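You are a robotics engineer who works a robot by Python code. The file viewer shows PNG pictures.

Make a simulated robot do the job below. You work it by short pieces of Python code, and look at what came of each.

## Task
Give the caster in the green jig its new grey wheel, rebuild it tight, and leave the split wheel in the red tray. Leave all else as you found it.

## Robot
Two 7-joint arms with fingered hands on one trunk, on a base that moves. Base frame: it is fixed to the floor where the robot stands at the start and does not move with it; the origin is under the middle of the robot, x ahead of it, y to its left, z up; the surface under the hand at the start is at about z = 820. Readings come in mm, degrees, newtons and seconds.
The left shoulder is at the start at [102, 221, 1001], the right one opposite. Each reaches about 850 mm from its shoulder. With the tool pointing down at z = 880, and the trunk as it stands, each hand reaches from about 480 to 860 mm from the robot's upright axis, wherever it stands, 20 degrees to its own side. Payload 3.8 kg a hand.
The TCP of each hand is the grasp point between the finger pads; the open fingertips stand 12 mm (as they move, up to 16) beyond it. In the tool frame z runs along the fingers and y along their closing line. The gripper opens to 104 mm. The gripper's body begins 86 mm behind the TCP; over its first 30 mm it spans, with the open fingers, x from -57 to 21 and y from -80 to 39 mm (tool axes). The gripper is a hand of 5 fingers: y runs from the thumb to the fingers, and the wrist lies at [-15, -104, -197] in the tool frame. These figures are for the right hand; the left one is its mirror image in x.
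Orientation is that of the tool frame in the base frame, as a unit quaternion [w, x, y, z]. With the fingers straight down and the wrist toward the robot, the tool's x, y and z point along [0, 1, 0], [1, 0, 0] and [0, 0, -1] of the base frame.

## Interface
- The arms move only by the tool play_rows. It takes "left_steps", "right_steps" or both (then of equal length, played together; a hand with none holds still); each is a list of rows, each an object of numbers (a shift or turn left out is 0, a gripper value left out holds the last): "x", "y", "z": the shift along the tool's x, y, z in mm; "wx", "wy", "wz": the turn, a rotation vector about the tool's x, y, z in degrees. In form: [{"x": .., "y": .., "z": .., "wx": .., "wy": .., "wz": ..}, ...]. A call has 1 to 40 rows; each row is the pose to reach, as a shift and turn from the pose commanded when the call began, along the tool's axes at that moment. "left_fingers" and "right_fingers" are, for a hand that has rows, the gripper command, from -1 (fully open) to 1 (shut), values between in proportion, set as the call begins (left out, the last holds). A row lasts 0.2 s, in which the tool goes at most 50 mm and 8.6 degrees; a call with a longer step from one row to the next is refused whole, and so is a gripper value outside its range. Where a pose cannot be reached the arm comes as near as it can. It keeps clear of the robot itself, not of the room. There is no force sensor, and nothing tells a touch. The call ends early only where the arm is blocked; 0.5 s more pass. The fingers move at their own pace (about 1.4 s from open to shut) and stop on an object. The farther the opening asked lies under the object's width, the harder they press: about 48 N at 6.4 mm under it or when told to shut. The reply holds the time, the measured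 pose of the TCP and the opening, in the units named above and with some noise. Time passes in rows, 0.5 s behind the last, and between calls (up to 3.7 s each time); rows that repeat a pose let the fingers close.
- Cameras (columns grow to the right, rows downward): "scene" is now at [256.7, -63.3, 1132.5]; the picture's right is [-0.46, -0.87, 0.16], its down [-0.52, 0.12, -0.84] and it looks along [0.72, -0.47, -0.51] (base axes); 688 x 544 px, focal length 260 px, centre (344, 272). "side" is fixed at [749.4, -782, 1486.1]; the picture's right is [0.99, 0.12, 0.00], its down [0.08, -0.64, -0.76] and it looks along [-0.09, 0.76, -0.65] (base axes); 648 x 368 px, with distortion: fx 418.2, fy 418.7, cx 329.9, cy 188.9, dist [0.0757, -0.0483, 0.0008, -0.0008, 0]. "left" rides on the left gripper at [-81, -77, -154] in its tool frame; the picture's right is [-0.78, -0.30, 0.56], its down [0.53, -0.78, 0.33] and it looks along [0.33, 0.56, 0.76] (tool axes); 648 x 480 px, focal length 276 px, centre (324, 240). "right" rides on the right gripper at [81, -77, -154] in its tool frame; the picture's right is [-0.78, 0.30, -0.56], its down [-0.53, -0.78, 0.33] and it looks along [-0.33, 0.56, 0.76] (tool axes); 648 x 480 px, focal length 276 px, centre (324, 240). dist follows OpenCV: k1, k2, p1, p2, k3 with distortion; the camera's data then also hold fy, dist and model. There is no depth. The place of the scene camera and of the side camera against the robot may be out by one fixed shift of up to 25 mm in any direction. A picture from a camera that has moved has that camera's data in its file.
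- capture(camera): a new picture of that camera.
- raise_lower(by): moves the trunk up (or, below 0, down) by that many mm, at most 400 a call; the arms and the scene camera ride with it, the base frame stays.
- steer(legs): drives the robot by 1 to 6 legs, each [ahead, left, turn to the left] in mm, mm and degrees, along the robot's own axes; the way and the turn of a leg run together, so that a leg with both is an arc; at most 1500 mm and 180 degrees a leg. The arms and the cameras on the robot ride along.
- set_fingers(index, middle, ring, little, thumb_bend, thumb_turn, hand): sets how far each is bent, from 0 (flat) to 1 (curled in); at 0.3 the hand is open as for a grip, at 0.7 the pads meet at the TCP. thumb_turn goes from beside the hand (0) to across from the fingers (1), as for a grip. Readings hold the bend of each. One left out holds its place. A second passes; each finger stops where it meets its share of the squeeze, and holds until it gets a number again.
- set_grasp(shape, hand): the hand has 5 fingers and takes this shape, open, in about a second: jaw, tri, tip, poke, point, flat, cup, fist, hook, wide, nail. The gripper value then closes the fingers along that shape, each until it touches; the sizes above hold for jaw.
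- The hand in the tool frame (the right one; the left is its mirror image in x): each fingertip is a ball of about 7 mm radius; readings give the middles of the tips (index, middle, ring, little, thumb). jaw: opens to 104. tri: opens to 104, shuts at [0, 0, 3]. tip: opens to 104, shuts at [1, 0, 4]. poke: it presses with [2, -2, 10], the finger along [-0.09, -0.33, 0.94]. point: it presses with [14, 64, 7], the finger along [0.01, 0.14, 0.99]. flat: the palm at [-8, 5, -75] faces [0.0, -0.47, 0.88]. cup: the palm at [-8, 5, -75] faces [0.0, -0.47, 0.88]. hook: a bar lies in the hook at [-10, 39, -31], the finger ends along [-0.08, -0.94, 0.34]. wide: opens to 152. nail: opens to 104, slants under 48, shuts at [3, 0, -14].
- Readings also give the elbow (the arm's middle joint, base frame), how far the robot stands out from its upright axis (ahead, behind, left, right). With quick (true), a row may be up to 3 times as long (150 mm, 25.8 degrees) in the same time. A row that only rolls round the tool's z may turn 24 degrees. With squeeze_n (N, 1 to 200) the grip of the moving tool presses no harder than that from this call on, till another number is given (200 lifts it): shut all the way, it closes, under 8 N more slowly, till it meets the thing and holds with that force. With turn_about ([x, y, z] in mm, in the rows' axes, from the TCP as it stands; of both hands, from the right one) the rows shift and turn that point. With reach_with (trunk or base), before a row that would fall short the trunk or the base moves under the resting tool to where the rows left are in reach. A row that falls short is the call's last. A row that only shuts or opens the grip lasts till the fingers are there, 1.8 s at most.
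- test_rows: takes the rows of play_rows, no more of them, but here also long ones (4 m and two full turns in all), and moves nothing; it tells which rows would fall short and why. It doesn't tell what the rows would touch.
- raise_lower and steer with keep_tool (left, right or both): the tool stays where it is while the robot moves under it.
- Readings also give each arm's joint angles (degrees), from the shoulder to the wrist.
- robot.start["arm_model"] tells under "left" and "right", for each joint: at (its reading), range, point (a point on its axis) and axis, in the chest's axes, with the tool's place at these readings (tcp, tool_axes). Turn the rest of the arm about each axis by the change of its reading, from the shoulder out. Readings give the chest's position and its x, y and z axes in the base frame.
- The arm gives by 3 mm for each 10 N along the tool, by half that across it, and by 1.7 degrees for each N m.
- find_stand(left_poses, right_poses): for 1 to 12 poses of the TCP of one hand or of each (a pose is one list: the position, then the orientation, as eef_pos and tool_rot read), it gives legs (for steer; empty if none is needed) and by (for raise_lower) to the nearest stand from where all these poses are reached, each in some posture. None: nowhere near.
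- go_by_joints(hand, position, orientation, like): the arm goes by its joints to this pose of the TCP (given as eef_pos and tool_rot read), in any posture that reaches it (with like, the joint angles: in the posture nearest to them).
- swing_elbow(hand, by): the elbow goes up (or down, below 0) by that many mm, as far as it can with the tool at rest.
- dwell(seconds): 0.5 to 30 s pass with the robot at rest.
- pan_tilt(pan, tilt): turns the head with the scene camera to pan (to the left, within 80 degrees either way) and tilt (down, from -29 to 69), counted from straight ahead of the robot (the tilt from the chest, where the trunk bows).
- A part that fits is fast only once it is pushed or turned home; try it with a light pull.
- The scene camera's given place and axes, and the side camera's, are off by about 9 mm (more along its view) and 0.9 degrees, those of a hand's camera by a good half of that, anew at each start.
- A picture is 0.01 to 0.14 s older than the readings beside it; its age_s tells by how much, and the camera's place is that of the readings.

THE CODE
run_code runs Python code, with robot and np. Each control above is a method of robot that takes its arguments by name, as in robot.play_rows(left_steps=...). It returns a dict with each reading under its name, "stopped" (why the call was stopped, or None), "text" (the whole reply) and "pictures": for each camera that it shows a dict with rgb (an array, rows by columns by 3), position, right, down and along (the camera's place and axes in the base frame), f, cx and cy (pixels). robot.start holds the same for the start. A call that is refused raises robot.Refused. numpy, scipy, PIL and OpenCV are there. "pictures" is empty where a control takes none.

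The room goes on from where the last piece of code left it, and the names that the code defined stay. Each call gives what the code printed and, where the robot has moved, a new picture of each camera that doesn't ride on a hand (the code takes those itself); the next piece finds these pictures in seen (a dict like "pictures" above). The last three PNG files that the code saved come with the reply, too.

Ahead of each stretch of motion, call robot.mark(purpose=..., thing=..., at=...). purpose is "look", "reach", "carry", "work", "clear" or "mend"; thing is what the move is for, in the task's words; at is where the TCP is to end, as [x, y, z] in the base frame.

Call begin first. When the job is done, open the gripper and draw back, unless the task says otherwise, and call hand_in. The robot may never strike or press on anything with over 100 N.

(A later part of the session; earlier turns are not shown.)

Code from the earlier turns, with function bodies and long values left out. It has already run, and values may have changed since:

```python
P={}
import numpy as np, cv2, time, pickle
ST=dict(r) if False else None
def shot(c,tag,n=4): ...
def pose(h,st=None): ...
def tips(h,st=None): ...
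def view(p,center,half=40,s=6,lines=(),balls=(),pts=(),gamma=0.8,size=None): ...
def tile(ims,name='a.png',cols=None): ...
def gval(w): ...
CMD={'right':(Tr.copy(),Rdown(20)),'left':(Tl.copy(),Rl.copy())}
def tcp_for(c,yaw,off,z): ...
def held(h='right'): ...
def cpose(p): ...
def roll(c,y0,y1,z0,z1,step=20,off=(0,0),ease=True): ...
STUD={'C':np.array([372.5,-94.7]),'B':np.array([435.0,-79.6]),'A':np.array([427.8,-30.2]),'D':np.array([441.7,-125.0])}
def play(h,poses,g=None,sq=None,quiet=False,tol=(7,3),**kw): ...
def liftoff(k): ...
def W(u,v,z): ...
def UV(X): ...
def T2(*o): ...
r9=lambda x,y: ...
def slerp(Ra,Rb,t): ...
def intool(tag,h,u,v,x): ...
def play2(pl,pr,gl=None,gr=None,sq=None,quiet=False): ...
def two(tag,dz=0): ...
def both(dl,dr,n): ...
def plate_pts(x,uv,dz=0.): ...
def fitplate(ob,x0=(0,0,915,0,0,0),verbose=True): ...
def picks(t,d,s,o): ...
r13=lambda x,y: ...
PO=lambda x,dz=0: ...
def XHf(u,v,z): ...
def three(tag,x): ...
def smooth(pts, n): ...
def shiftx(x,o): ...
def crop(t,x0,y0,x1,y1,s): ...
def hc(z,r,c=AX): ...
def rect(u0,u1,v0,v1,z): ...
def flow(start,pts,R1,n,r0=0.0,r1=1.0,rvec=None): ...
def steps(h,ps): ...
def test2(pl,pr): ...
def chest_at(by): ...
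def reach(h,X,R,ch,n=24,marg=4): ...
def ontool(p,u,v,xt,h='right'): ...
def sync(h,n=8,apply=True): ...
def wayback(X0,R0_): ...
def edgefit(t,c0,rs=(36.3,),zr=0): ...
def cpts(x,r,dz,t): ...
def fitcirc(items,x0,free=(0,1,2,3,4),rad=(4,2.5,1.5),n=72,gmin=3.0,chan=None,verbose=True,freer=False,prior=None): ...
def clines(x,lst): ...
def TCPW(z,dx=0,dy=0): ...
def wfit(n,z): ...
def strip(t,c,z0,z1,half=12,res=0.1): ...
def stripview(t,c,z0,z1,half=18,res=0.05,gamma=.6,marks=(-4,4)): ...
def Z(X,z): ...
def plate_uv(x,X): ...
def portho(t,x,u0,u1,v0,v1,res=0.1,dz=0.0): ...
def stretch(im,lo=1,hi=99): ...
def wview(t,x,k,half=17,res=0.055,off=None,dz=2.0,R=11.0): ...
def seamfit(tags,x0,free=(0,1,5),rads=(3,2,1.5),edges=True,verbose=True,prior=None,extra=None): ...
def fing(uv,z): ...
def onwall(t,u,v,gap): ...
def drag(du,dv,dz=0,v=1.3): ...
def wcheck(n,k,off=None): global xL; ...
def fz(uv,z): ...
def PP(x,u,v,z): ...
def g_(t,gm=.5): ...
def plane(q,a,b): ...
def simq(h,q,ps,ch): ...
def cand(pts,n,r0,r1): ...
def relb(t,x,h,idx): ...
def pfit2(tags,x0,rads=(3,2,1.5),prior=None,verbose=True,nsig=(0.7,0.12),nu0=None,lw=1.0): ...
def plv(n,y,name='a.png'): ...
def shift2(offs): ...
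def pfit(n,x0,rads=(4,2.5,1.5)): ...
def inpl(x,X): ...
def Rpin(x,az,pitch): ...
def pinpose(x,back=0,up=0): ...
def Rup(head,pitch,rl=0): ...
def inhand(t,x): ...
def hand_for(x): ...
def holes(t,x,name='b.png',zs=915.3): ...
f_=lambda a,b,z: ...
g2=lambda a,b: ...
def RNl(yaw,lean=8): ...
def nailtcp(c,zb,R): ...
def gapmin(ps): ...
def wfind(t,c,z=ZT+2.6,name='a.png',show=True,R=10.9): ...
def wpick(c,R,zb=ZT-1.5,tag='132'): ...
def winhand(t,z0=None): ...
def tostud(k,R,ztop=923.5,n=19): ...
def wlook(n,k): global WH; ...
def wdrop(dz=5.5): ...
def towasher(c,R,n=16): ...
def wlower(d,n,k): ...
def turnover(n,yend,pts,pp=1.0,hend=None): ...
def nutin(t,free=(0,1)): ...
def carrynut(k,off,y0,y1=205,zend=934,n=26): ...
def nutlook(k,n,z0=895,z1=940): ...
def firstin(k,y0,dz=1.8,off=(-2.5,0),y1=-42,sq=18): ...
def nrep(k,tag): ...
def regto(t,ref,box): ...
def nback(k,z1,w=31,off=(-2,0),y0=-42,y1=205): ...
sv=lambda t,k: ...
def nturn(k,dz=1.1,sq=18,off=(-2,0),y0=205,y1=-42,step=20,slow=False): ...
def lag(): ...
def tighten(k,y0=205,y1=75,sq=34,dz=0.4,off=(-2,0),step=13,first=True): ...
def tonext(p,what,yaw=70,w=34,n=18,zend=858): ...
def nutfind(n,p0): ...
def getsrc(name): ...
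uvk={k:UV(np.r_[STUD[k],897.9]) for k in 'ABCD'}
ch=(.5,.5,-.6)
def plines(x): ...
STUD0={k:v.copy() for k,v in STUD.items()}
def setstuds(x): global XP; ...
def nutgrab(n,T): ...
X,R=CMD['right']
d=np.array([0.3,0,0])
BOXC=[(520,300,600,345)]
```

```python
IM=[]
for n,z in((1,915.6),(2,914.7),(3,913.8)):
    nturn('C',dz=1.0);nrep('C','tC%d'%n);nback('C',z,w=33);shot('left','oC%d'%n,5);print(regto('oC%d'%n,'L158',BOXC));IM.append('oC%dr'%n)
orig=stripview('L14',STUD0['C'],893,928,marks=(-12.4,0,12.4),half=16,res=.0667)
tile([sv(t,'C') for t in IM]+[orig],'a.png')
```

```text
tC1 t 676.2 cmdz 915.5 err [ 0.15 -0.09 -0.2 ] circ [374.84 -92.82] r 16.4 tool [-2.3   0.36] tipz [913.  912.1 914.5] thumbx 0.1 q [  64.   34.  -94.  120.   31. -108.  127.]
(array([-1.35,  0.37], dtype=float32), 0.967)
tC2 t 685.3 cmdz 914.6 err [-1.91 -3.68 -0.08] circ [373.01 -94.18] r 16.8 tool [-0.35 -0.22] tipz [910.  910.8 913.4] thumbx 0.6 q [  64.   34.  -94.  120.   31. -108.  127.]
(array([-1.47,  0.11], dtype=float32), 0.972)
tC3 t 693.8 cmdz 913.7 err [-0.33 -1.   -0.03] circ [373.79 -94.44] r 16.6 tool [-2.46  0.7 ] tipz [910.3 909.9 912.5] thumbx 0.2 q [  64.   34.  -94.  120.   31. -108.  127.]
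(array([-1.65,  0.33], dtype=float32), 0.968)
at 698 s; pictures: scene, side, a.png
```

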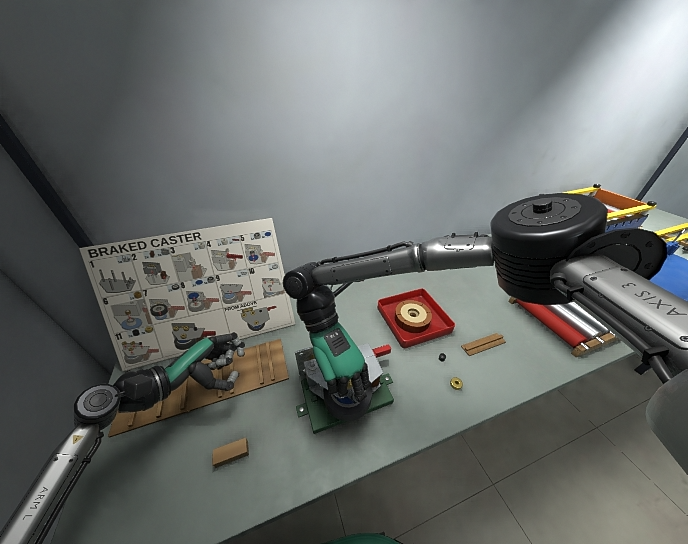

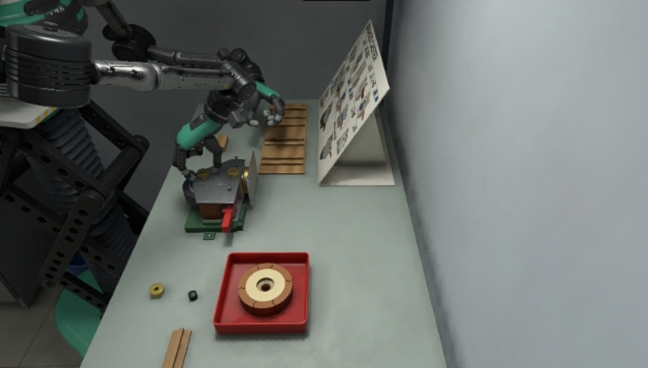

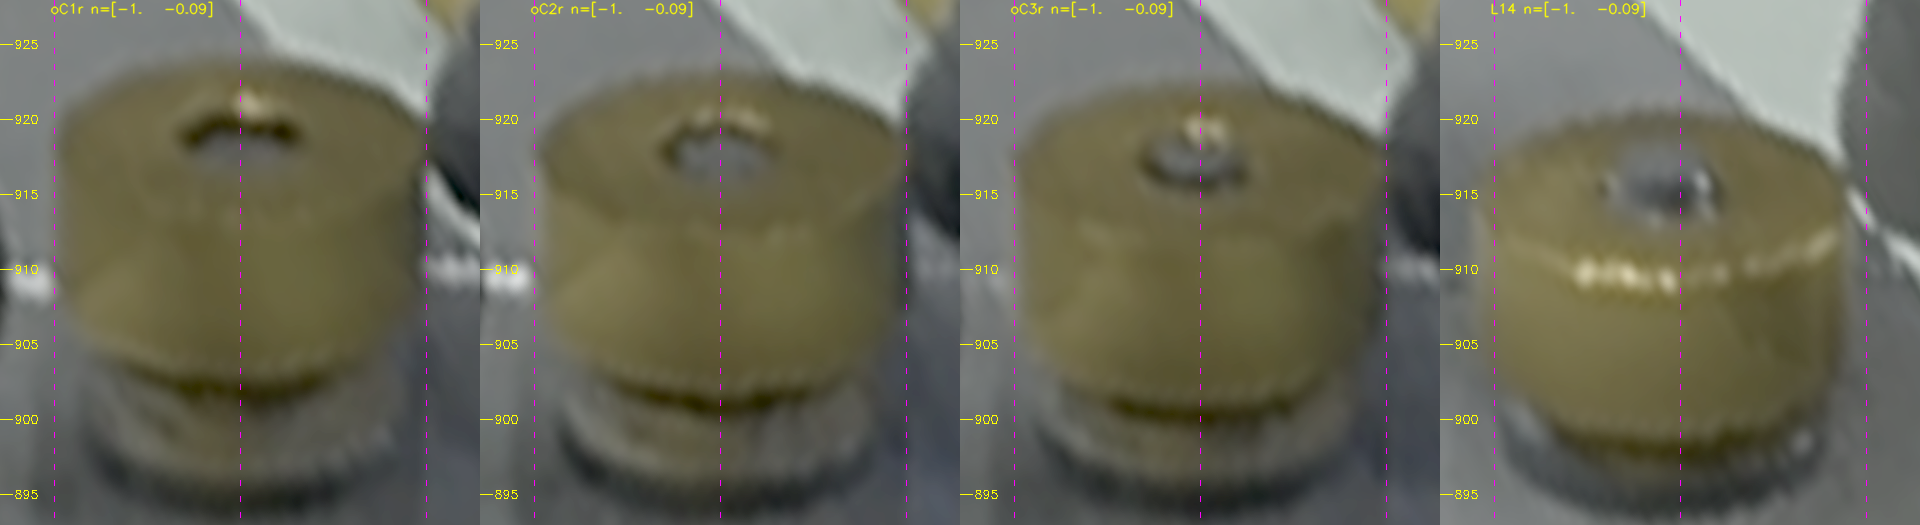

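```python
IM=['oC3r']
for n,z,sq in((4,913.1,18),(5,912.7,22)):
    nturn('C',dz=0.9,sq=sq);print(lag());nrep('C','tC%d'%n);nback('C',z,w=33);shot('left','oC%d'%n,5);print(regto('oC%d'%n,'L158',BOXC));IM.append('oC%dr'%n)
tile([sv(t,'C') for t in IM]+[orig],'a.png')
```

```text
[ 0.5  -0.28 -0.2 ]
tC4 t 702.9 cmdz 912.9 err [-1.89 -1.65 -1.49] circ [371.72 -93.31] r 16.3 tool [-1.19 -0.81] tipz [907.  907.6 908.7] thumbx -1.6 q [  64.   34.  -94.  119.   31. -108.  127.]
(array([-0.38, -0.14], dtype=float32), 0.974)
[ 0.38 -0.58  0.16]
tC5 t 711.6 cmdz 912.2 err [ 0.79  3.59 -0.81] circ [373.76 -91.21] r 16.3 tool [-3.79  0.76] tipz [908.  907.  909.2] thumbx -7.0 q [  62.   33.  -92.  119.   29. -109.  125.]
(array([-0.64,  0.24], dtype=float32), 0.974)
at 716 s; pictures: scene, side, a.png
```

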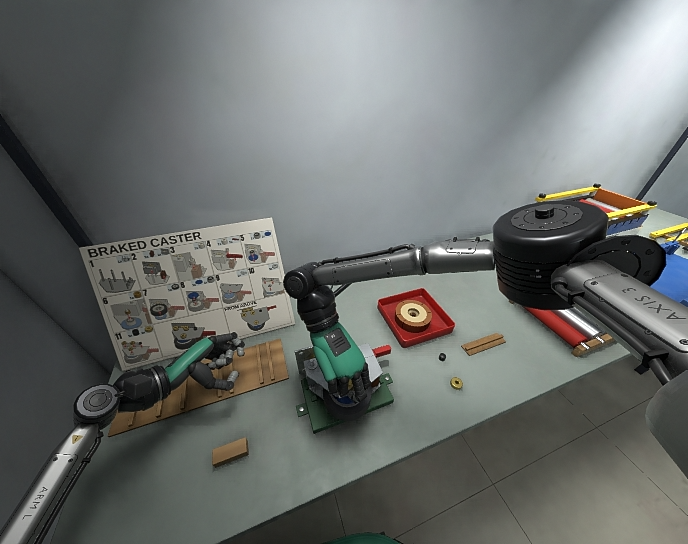

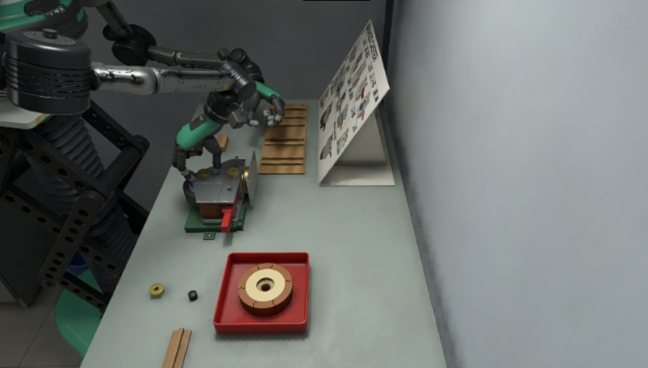

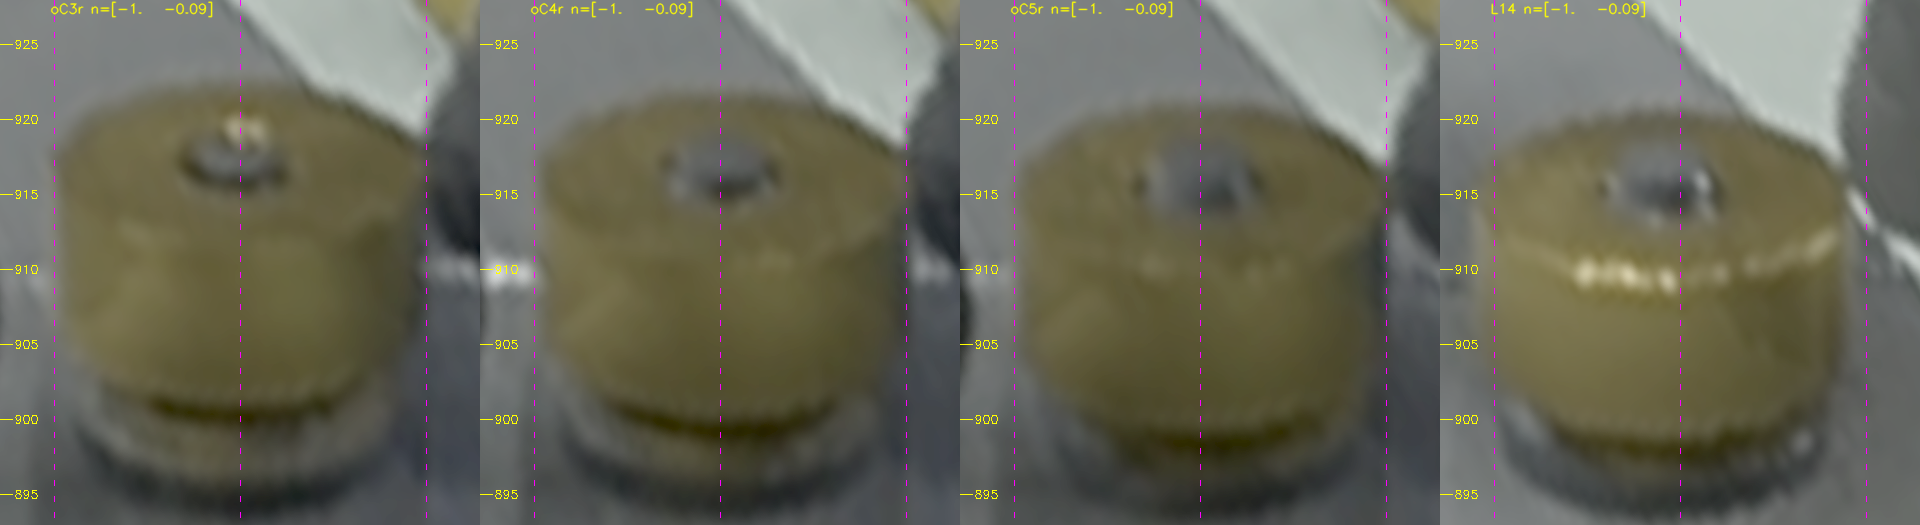

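```python
shot('right','oC5R',5)
x=seamfit(['oC5R','oC5'],XP,rads=(3,2,1.5));print([plate_pts(x,np.array(uvk[k][:2]))[0][:2].round(1).tolist() for k in 'ABCD'])
fitcirc([('oC5R',3.4,0,-1)],[*STUD['C'],914.5,0,0],free=(0,1),chan=ch,rad=(6,4,2.5,1.5))
tighten('C',y1=85)
shot('left','tC6L',6);shot('right','tC6R',6);print(regto('tC6L','L158',BOXC),cpose(P['tC6R'])[0])
tile([view(P['tC6R'],[*STUD['C'],912],40,12,gamma=.6),view(P['tC6L'],[*STUD['C'],908],40,12,gamma=.6)],'b.png')
```

```text
plate ['oC5R', 'oC5'] [ -1.99   0.45 897.9    0.     0.    -1.86] n [4, 19, 42, 25, 10, 2, 15, 10, 17, 4, 30, 45, 20, 17, 13] med 0.40
[[429.9, -30.1], [435.3, -79.2], [372.7, -92.7], [440.8, -125.2]]
circ [372.09 -93.72 914.5    0.     0.     0.  ] n [43] med res 0.47
time: 719.2
left_eef_pos: [455.1, 111.6, 906.4]
left_tool_rot: [0.337, 0.742, 0.529, -0.239]
left_gripper_width: 28.7
left_shape: nail
left_bend: [0.7, 0.93, 0.95, 0.96, 0.5, 1.0]
left_fingertips: [[-1.9, 21.7, -13.6], [7.3, -3.0, -47.8], [25.5, -6.4, -55.2], [36.1, -7.7, -61.6], [-2.3, -22.6, -15.7]]
left_joint angles: [-0.9, 23.3, -6.0, 99.9, -101.2, 49.2, 166.9]
left_elbow: [34.3, 337.1, 1005.1]
right_eef_pos: [364.5, -88.1, 910.8]
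right_tool_rot: [-0.001, 0.045, 0.999, 0.004]
right_gripper_width: 0.0
right_shape: tri
right_bend: [0.73, 0.63, 1.0, 1.0, 0.81, 1.0]
right_fingertips: [[8.2, -2.6, -0.1], [-8.2, 13.4, 6.6], [-24.4, -4.0, -65.3], [-37.7, -6.1, -70.2], [-4.6, 12.7, -6.4]]
right_joint angles: [87.8, 54.8, -114.3, 113.4, 101.8, -33.3, -40.3]
right_elbow: [208.0, -444.6, 1249.3]
right joints allow a turn about the tool's z of: [10.0, -160.0]
trunk travel left (down, up): [-347.0, 110.0]
robot x, y, heading: [0.5, -4.1, 0.2]
stands out: [516.0, 332.0, 401.0, 518.0]
chest position: [-23.4, 1.7, 1276.3]
chest axes: [[0.9995, -0.0004, -0.032], [0.0004, 1.0, -0.0007], [0.032, 0.0007, 0.9995]]
head pan, tilt: [-11.9, 36.0]
Traceback (most recent call last):
  File "code278", line 4, in <module>
    tighten('C',y1=85)
    ~~~~~~~^^^^^^^^^^^
  File "code265", line 3, in tighten
    play('right',([CMD['right']] if first else [])+roll(c,y0,y1,z,z-dz,step,off=off),g=1,sq=sq,quiet=True)
    ~~~~^^^^^^^^^^^^^^^^^^^^^^^^^^^^^^^^^^^^^^^^^^^^^^^^^^^^^^^^^^^^^^^^^^^^^^^^^^^^^^^^^^^^^^^^^^^^^^^^^^
  File "code58", line 5, in play
    if e>tol[0] or er>tol[1] or 'short' in r['text']: print(r['text'][:1500]);raise RuntimeError('off by %.1f mm %.1f deg'%(e,er))
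                                                                              ^^^^^^^^^^^^^^^^^^^^^^^^^^^^^^^^^^^^^^^^^^^^^^^^^^^^
RuntimeError: off by 8.5 mm 0.5 deg
at 719 s; pictures: scene, side
```

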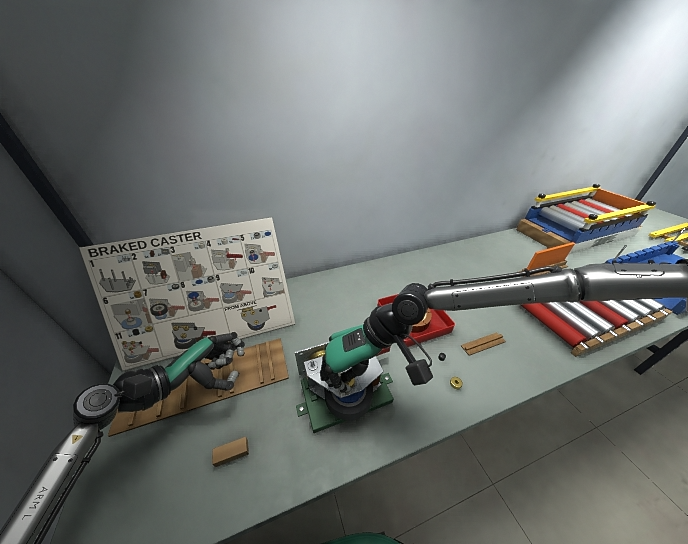

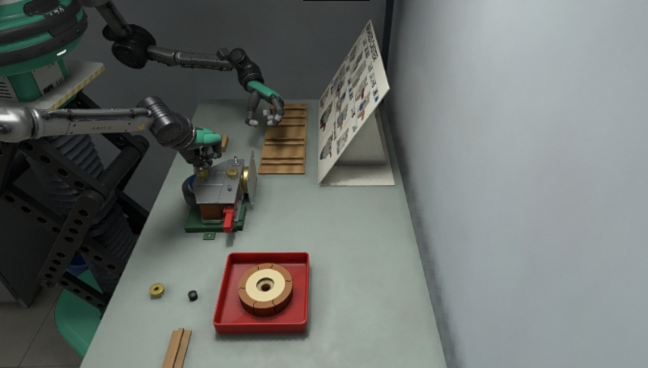

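```python
shot('left','tC6L',6);shot('right','tC6R',6);print(regto('tC6L','L158',BOXC),cpose(P['tC6R'])[0],CMD['right'][0],tips('right'))
x=seamfit(['tC6R','tC6L'],XP,rads=(3,2,1.5));print([plate_pts(x,np.array(uvk[k][:2]))[0][:2].round(1).tolist() for k in 'ABCD'])
tile([view(P['tC6R'],[*STUD['C'],912],80,6,gamma=.6),view(P['tC6L'],[*STUD['C'],908],80,6,gamma=.6)],'b.png')
tile([view(P['tC6L'],(500,270),120,4),view(P['L154'],(500,270),120,4)],'a.png')
```

```text
(array([-1.34,  1.52], dtype=float32), 0.934) [365.55 -88.3  911.85] [371.81 -92.23 912.3 ] [[356.1  -89.95 910.9 ]
 [373.86 -75.44 904.29]
 [388.55 -94.8  976.01]
 [401.61 -98.13 980.86]
 [370.23 -75.92 917.29]]
plate ['tC6R', 'tC6L'] [  0.28   0.74 897.9    0.     0.    -0.16] n [2, 19, 1, 4, 20, 9, 4, 7, 6, 47, 43, 10, 5, 6] med 0.31
[[428.7, -30.6], [435.5, -79.5], [373.3, -94.9], [442.4, -125.4]]
at 719 s; pictures: b.png, a.png
```

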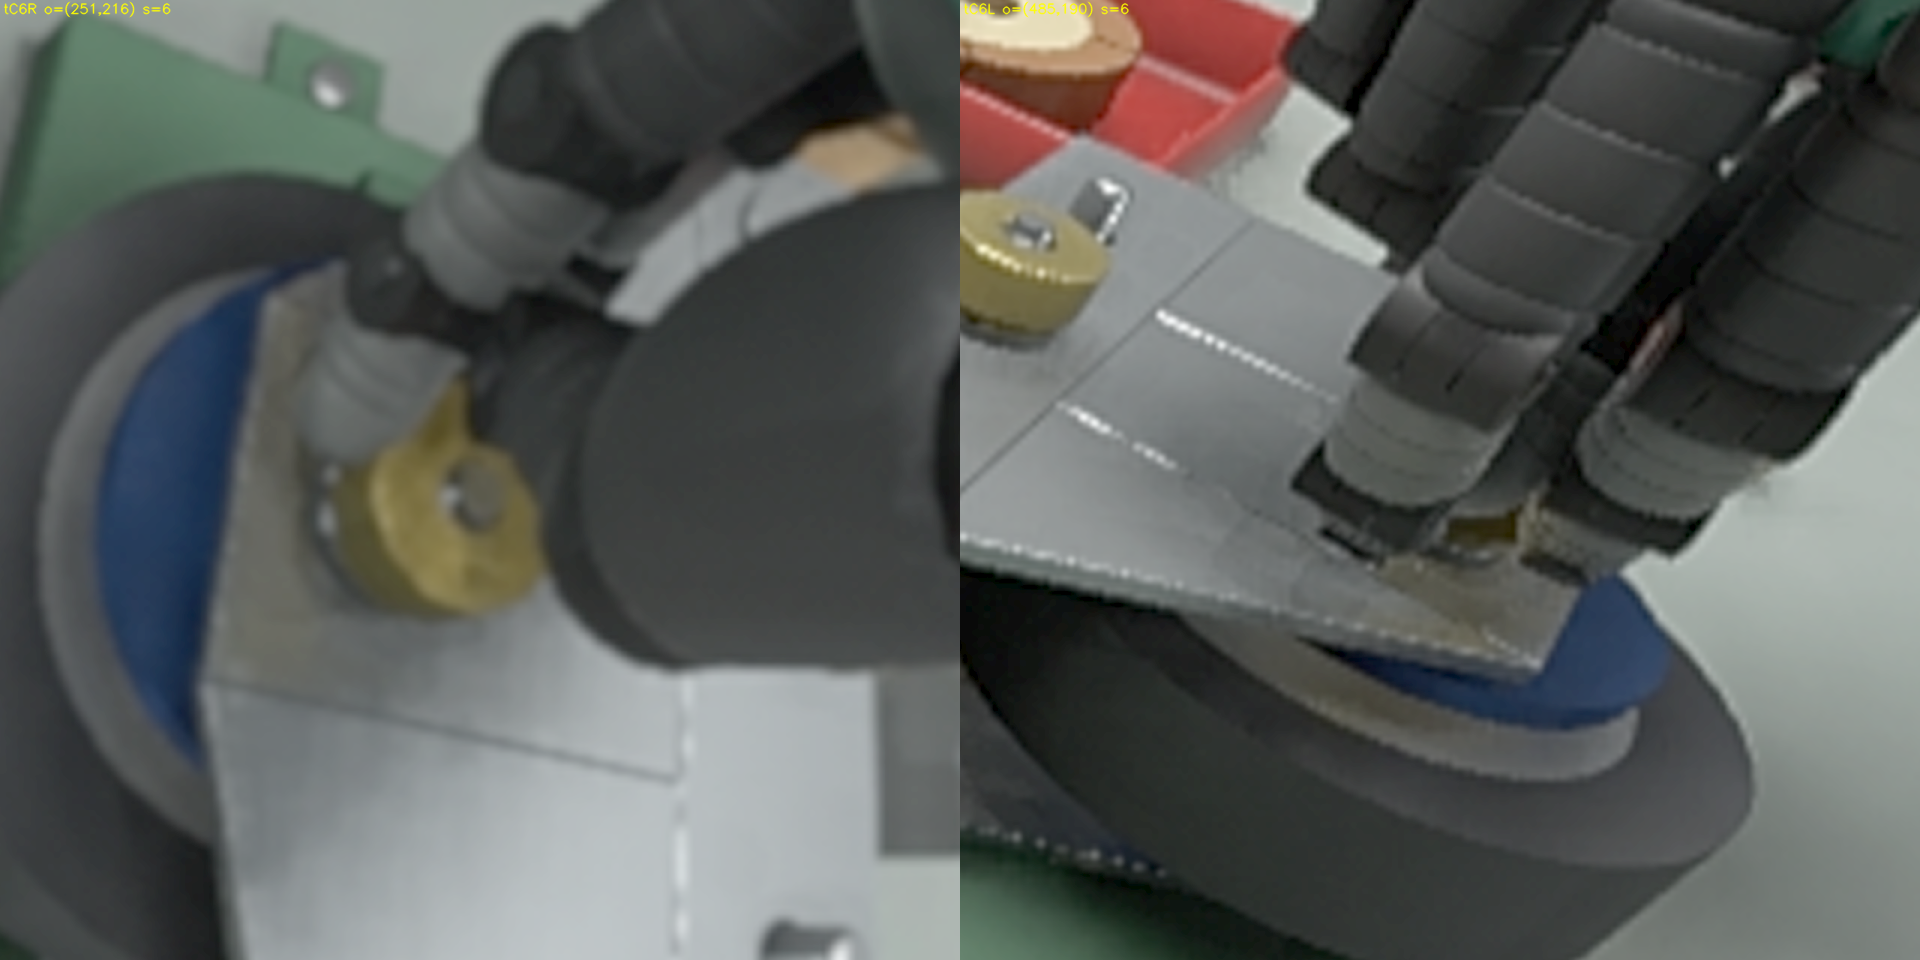

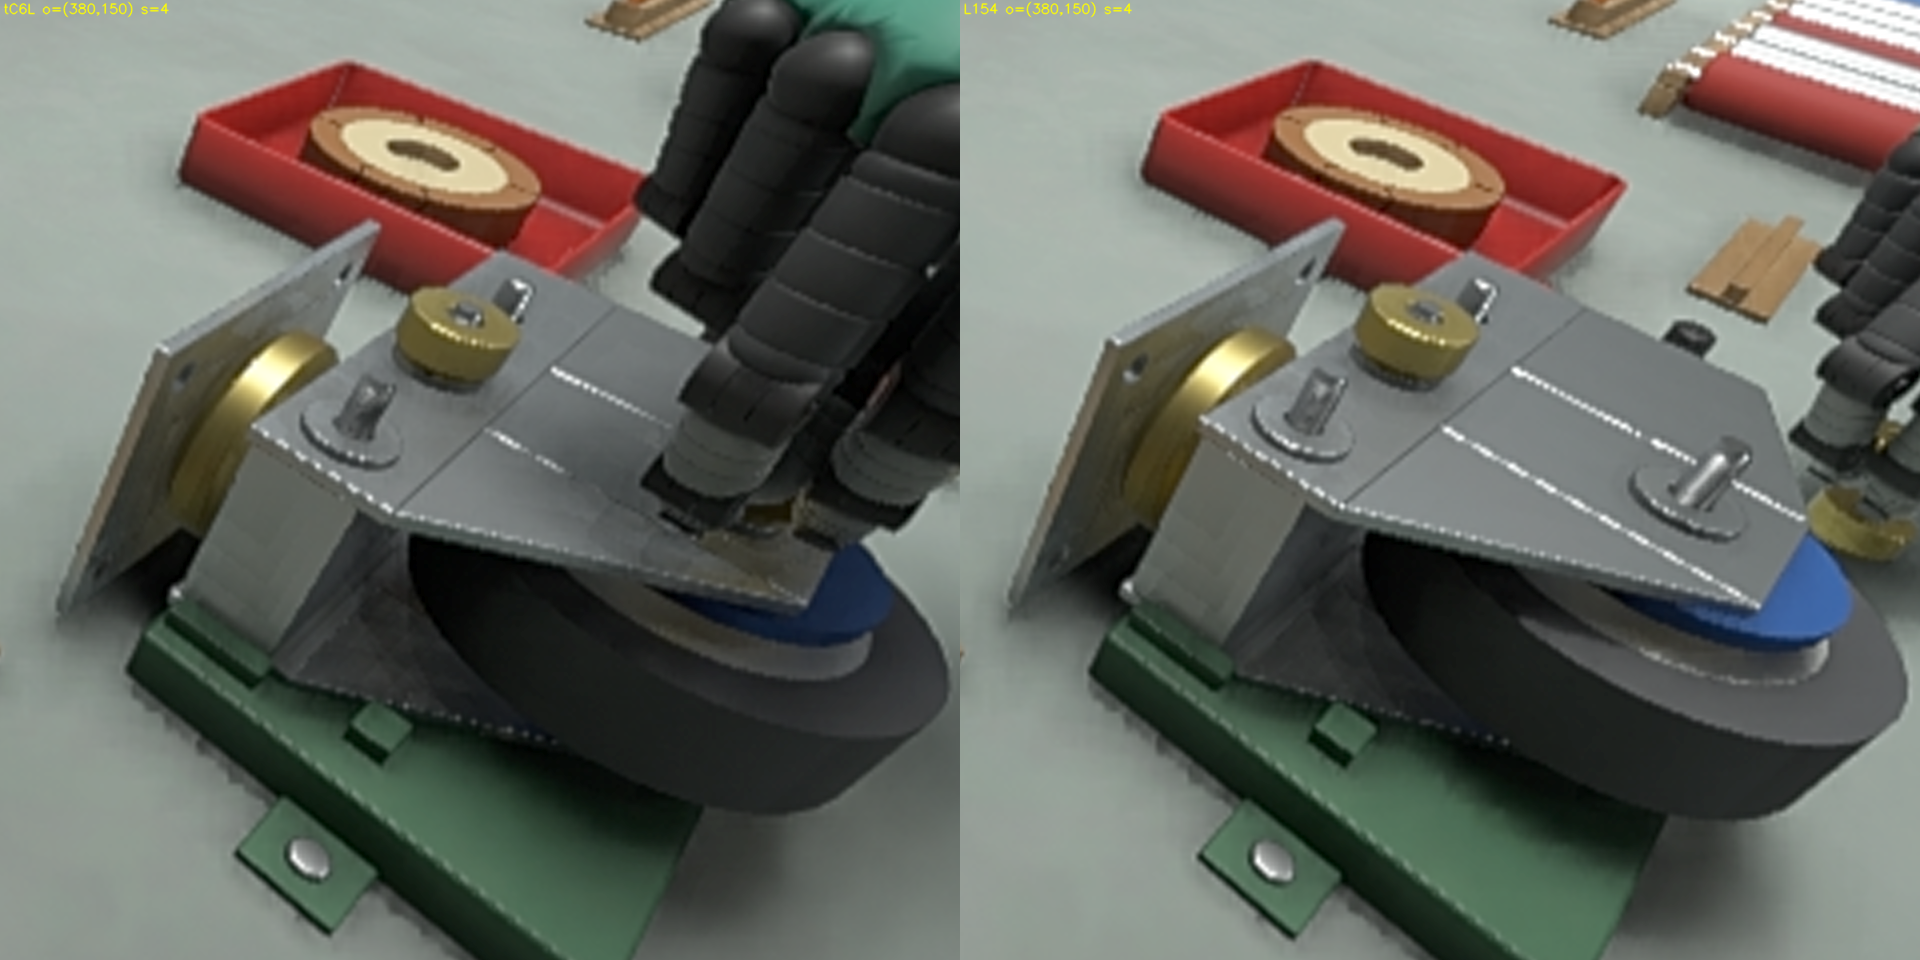

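```python
robot.mark(purpose='mend',thing='axle nut: free the thumb that slid past it and grip anew',at=[373,-94,912.5])
X,R=CMD['right']
play('right',[(np.array([369.,-90.5,913.5]),R),(np.array([367.5,-89.5,916]),R),(np.array([367.,-89.3,921]),R),(np.array([367.5,-89.5,926]),R),(np.array([368.5,-90.5,930]),R)],sq=10)
T=tcp_for([373.0,-94.3],140,(-2.5,0),929)
play('right',flow(CMD['right'],[T],140,8),g=gval(34))
shot('right','R159',6);shot('left','L159',6)
for x0 in(XP,[0.3,0.7,897.9,0,0,-0.2]):
    x=seamfit(['R159','L159'],x0,rads=(3,2,1.5));print([plate_pts(x,np.array(uvk[k][:2]))[0][:2].round(1).tolist() for k in 'ABCD'])
xc=fitcirc([('R159',3.4,0,-1),('R159',12.2,0,1)],[*STUD['C'],914.5,0,0],free=(0,1),chan=ch,rad=(6,4,2.5,1.5))
print(cpose(P['R159'])[0],np.array(ST['right_fingertips']))
print(regto('L159','L158',BOXC))
tile([view(P['R159'],[400,-90,900],120,4,lines=plines(x)),view(P['L159'],[405,-70,900],80,6,lines=plines(x))],'a.png')
tile([sv(t,'C') for t in ['oC5r','L159r']]+[orig],'b.png')
```

```text
right t 720.7 pos [366.8 -89.9 928.5] yaw 84.7 err [-1.7  0.6 -1.5] [ 0.45 -0.25 -0.27] w 0.0 
right t 722.8 pos [370.9 -96.5 928. ] yaw 140.2 err [-0.49 -0.28 -1.  ] [ 0.15 -0.06  0.16] w 34.3 
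plate ['R159', 'L159'] [ -0.43  -0.   897.9    0.     0.    -0.83] n [1, 13, 26, 43, 1, 11, 1, 16, 5, 38, 41, 19, 14, 10] med 0.45
[[428.6, -30.7], [434.9, -79.7], [372.4, -94.3], [441.2, -125.6]]
plate ['R159', 'L159'] [ -0.46  -0.01 897.9    0.     0.    -0.82] n [1, 13, 26, 42, 1, 11, 2, 16, 5, 38, 40, 19, 15, 10] med 0.42
[[428.5, -30.6], [434.8, -79.6], [372.4, -94.2], [441.2, -125.5]]
circ [371.34 -94.08 914.5    0.     0.     0.  ] n [59, 50] med res 0.42
[370.93 -94.98 926.84] [[  8.9  23.7   4.2]
 [ -9.6  23.3   3. ]
 [-24.9  -7.3 -55.5]
 [-36.5  -8.1 -62. ]
 [ -0.4 -24.8   3. ]]
(array([-3.02,  0.92], dtype=float32), 0.898)
at 723 s; pictures: scene, side, a.png, b.png
```

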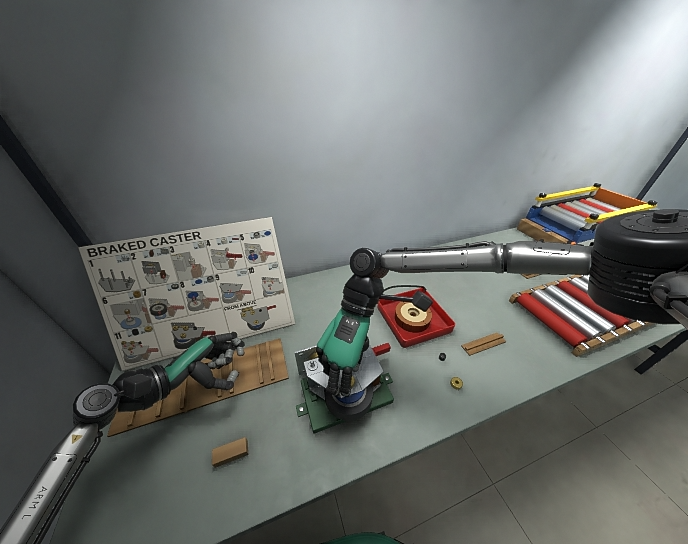

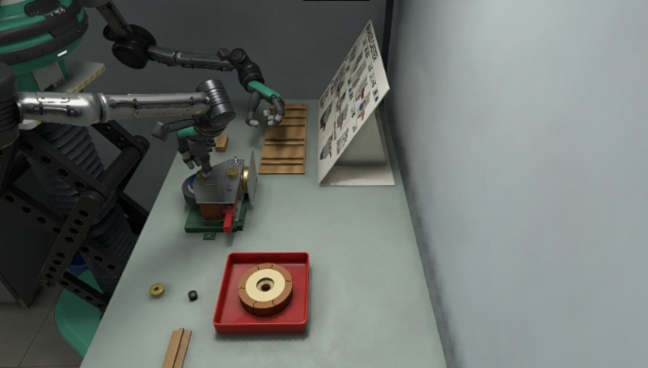

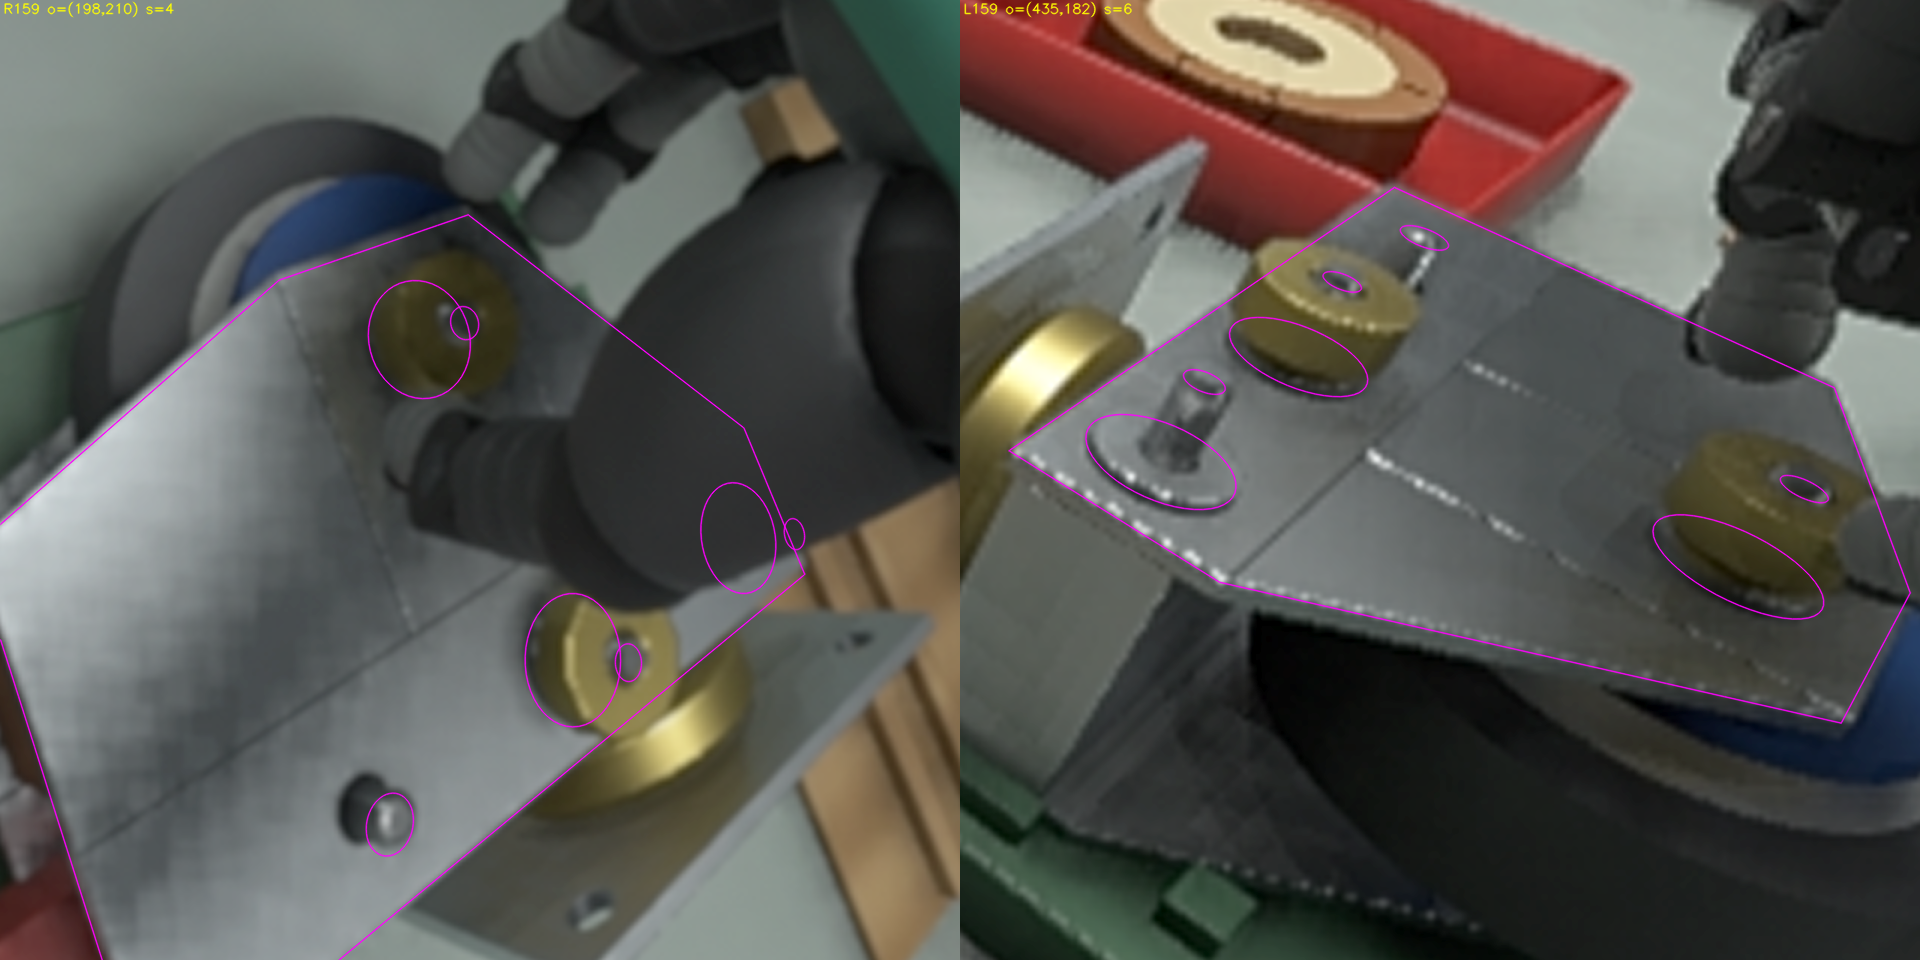

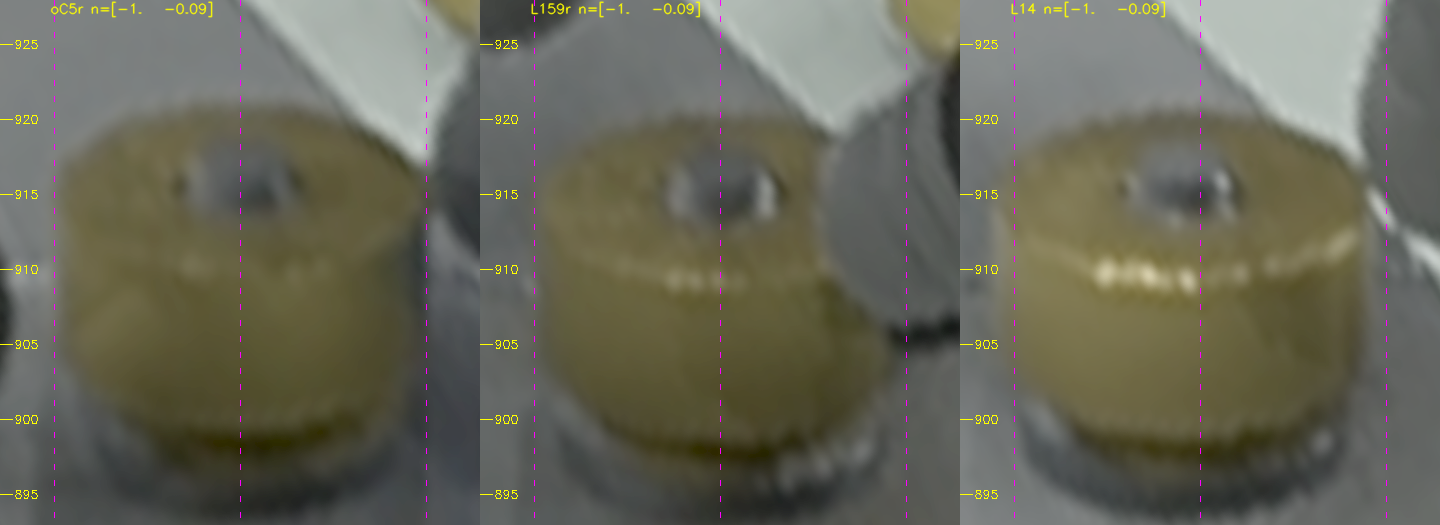

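```python
setstuds([-0.45,-0.1,897.9,0,0,-0.8]);STUD['C']=np.array([372.0,-94.3])
T=tcp_for(STUD['C'],140,(-2.5,0),912.8)
play('right',flow(CMD['right'],[T],140,5))
shot('right','R160',8)
robot.mark(purpose='work',thing='brass nut on the axle stud: screw it tight',at=T.round(1).tolist())
z=CMD['right'][0][2]
play('right',[CMD['right']]*3+roll(STUD['C'],140,88,z,z-.2,9,off=(-2.5,0)),g=1,sq=30,quiet=True)
print('lag',lag(),'err',pose('right')[0]-CMD['right'][0],np.array(ST['right_fingertips'])[[0,1,4]].tolist(),ST['right_gripper_width'])
shot('right','R161',8)
tile([view(P['R160'],[*STUD['C'],912],40,12,gamma=.6),view(P['R161'],[*STUD['C'],912],40,12,gamma=.6)],'b.png')
```

```text
{'C': array([372.3, -94.3]), 'B': array([434.7, -79.6]), 'A': array([428.4, -30.6]), 'D': array([ 441.1, -125.5])}
right t 724.0 pos [370.  -96.7 912.6] yaw 139.8 err [-0.39 -0.48 -0.2 ] [ 0.41 -0.06 -0.2 ] w 34.3 
time: 727.1
left_eef_pos: [454.4, 112.7, 906.5]
left_tool_rot: [0.337, 0.742, 0.528, -0.238]
left_gripper_width: 28.7
left_shape: nail
left_bend: [0.7, 0.93, 0.95, 0.96, 0.5, 1.0]
left_fingertips: [[-1.9, 21.7, -13.6], [7.3, -3.0, -47.8], [25.5, -6.4, -55.2], [36.1, -7.7, -61.6], [-2.3, -22.6, -15.7]]
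left_joint angles: [-0.9, 23.5, -5.9, 100.3, -101.4, 49.3, 167.3]
left_elbow: [38.2, 332.8, 1003.1]
right_eef_pos: [360.0, -87.9, 915.5]
right_tool_rot: [-0.003, 0.011, 1.0, 0.004]
right_gripper_width: 0.6
right_shape: tri
right_bend: [0.72, 0.71, 1.0, 1.0, 0.74, 1.0]
right_fingertips: [[8.4, -1.1, 1.8], [-7.4, 4.1, 2.7], [-25.0, -3.4, -65.8], [-36.6, -5.2, -69.5], [1.4, 8.3, -5.0]]
right_joint angles: [88.4, 55.0, -114.1, 113.3, 105.7, -35.5, -46.2]
right_elbow: [207.3, -444.3, 1246.1]
right joints allow a turn about the tool's z of: [10.0, -160.0]
trunk travel left (down, up): [-347.0, 110.0]
robot x, y, heading: [0.6, -3.9, 0.2]
stands out: [515.0, 332.0, 402.0, 517.0]
chest position: [-23.2, 0.4, 1274.3]
chest axes: [[0.9995, 0.0001, -0.0319], [-0.0001, 1.0, -0.0015], [0.0319, 0.0015, 0.9995]]
head pan, tilt: [-11.9, 36.0]
Traceback (most recent call last):
  File "code281", line 7, in <module>
    play('right',[CMD['right']]*3+roll(STUD['C'],140,88,z,z-.2,9,off=(-2.5,0)),g=1,sq=30,quiet=True)
    ~~~~^^^^^^^^^^^^^^^^^^^^^^^^^^^^^^^^^^^^^^^^^^^^^^^^^^^^^^^^^^^^^^^^^^^^^^^^^^^^^^^^^^^^^^^^^^^^
  File "code58", line 5, in play
    if e>tol[0] or er>tol[1] or 'short' in r['text']: print(r['text'][:1500]);raise RuntimeError('off by %.1f mm %.1f deg'%(e,er))
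                                                                              ^^^^^^^^^^^^^^^^^^^^^^^^^^^^^^^^^^^^^^^^^^^^^^^^^^^^
RuntimeError: off by 11.8 mm 0.9 deg
at 727 s; pictures: scene, side
```

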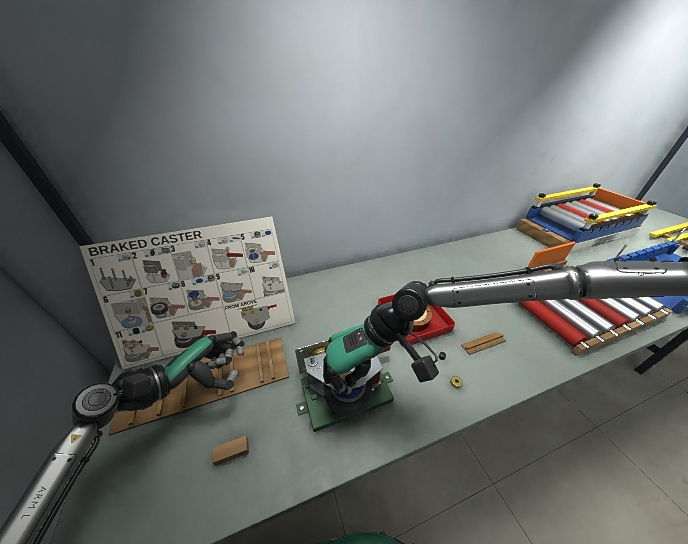

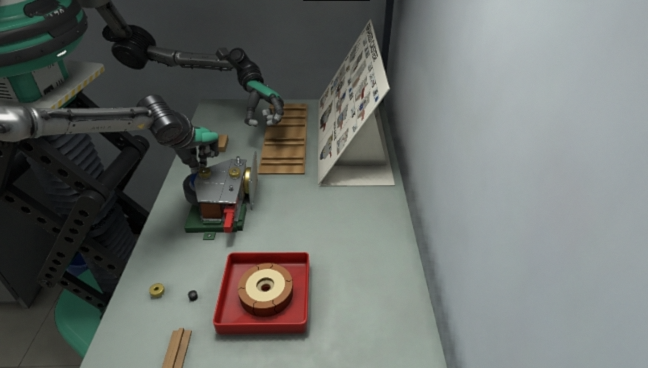

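```python
shot('left','L161',6);shot('right','R161',6);shot('side','SD161',6);print(cpose(P['R161'])[0],CMD['right'][0],tips('right'))
tile([view(P['R160'],[*STUD['C'],912],80,6,gamma=.6),view(P['R161'],[*STUD['C'],912],80,6,gamma=.6)],'b.png')
tile([view(P['L161'],(500,270),120,4),view(P['L159'],(500,270),120,4)],'a.png')
tile([view(P['SD161'],(220,190),60,8),view(P['SD142'],(220,190),60,8)],'c.png')
```

```text
[359.23 -87.99 914.02] [369.5  -94.21 912.6 ] [[351.57 -88.8  913.74]
 [367.47 -83.94 912.79]
 [385.31 -92.38 981.12]
 [396.89 -94.46 984.73]
 [358.81 -79.61 920.57]]
at 727 s; pictures: b.png, a.png, c.png
```

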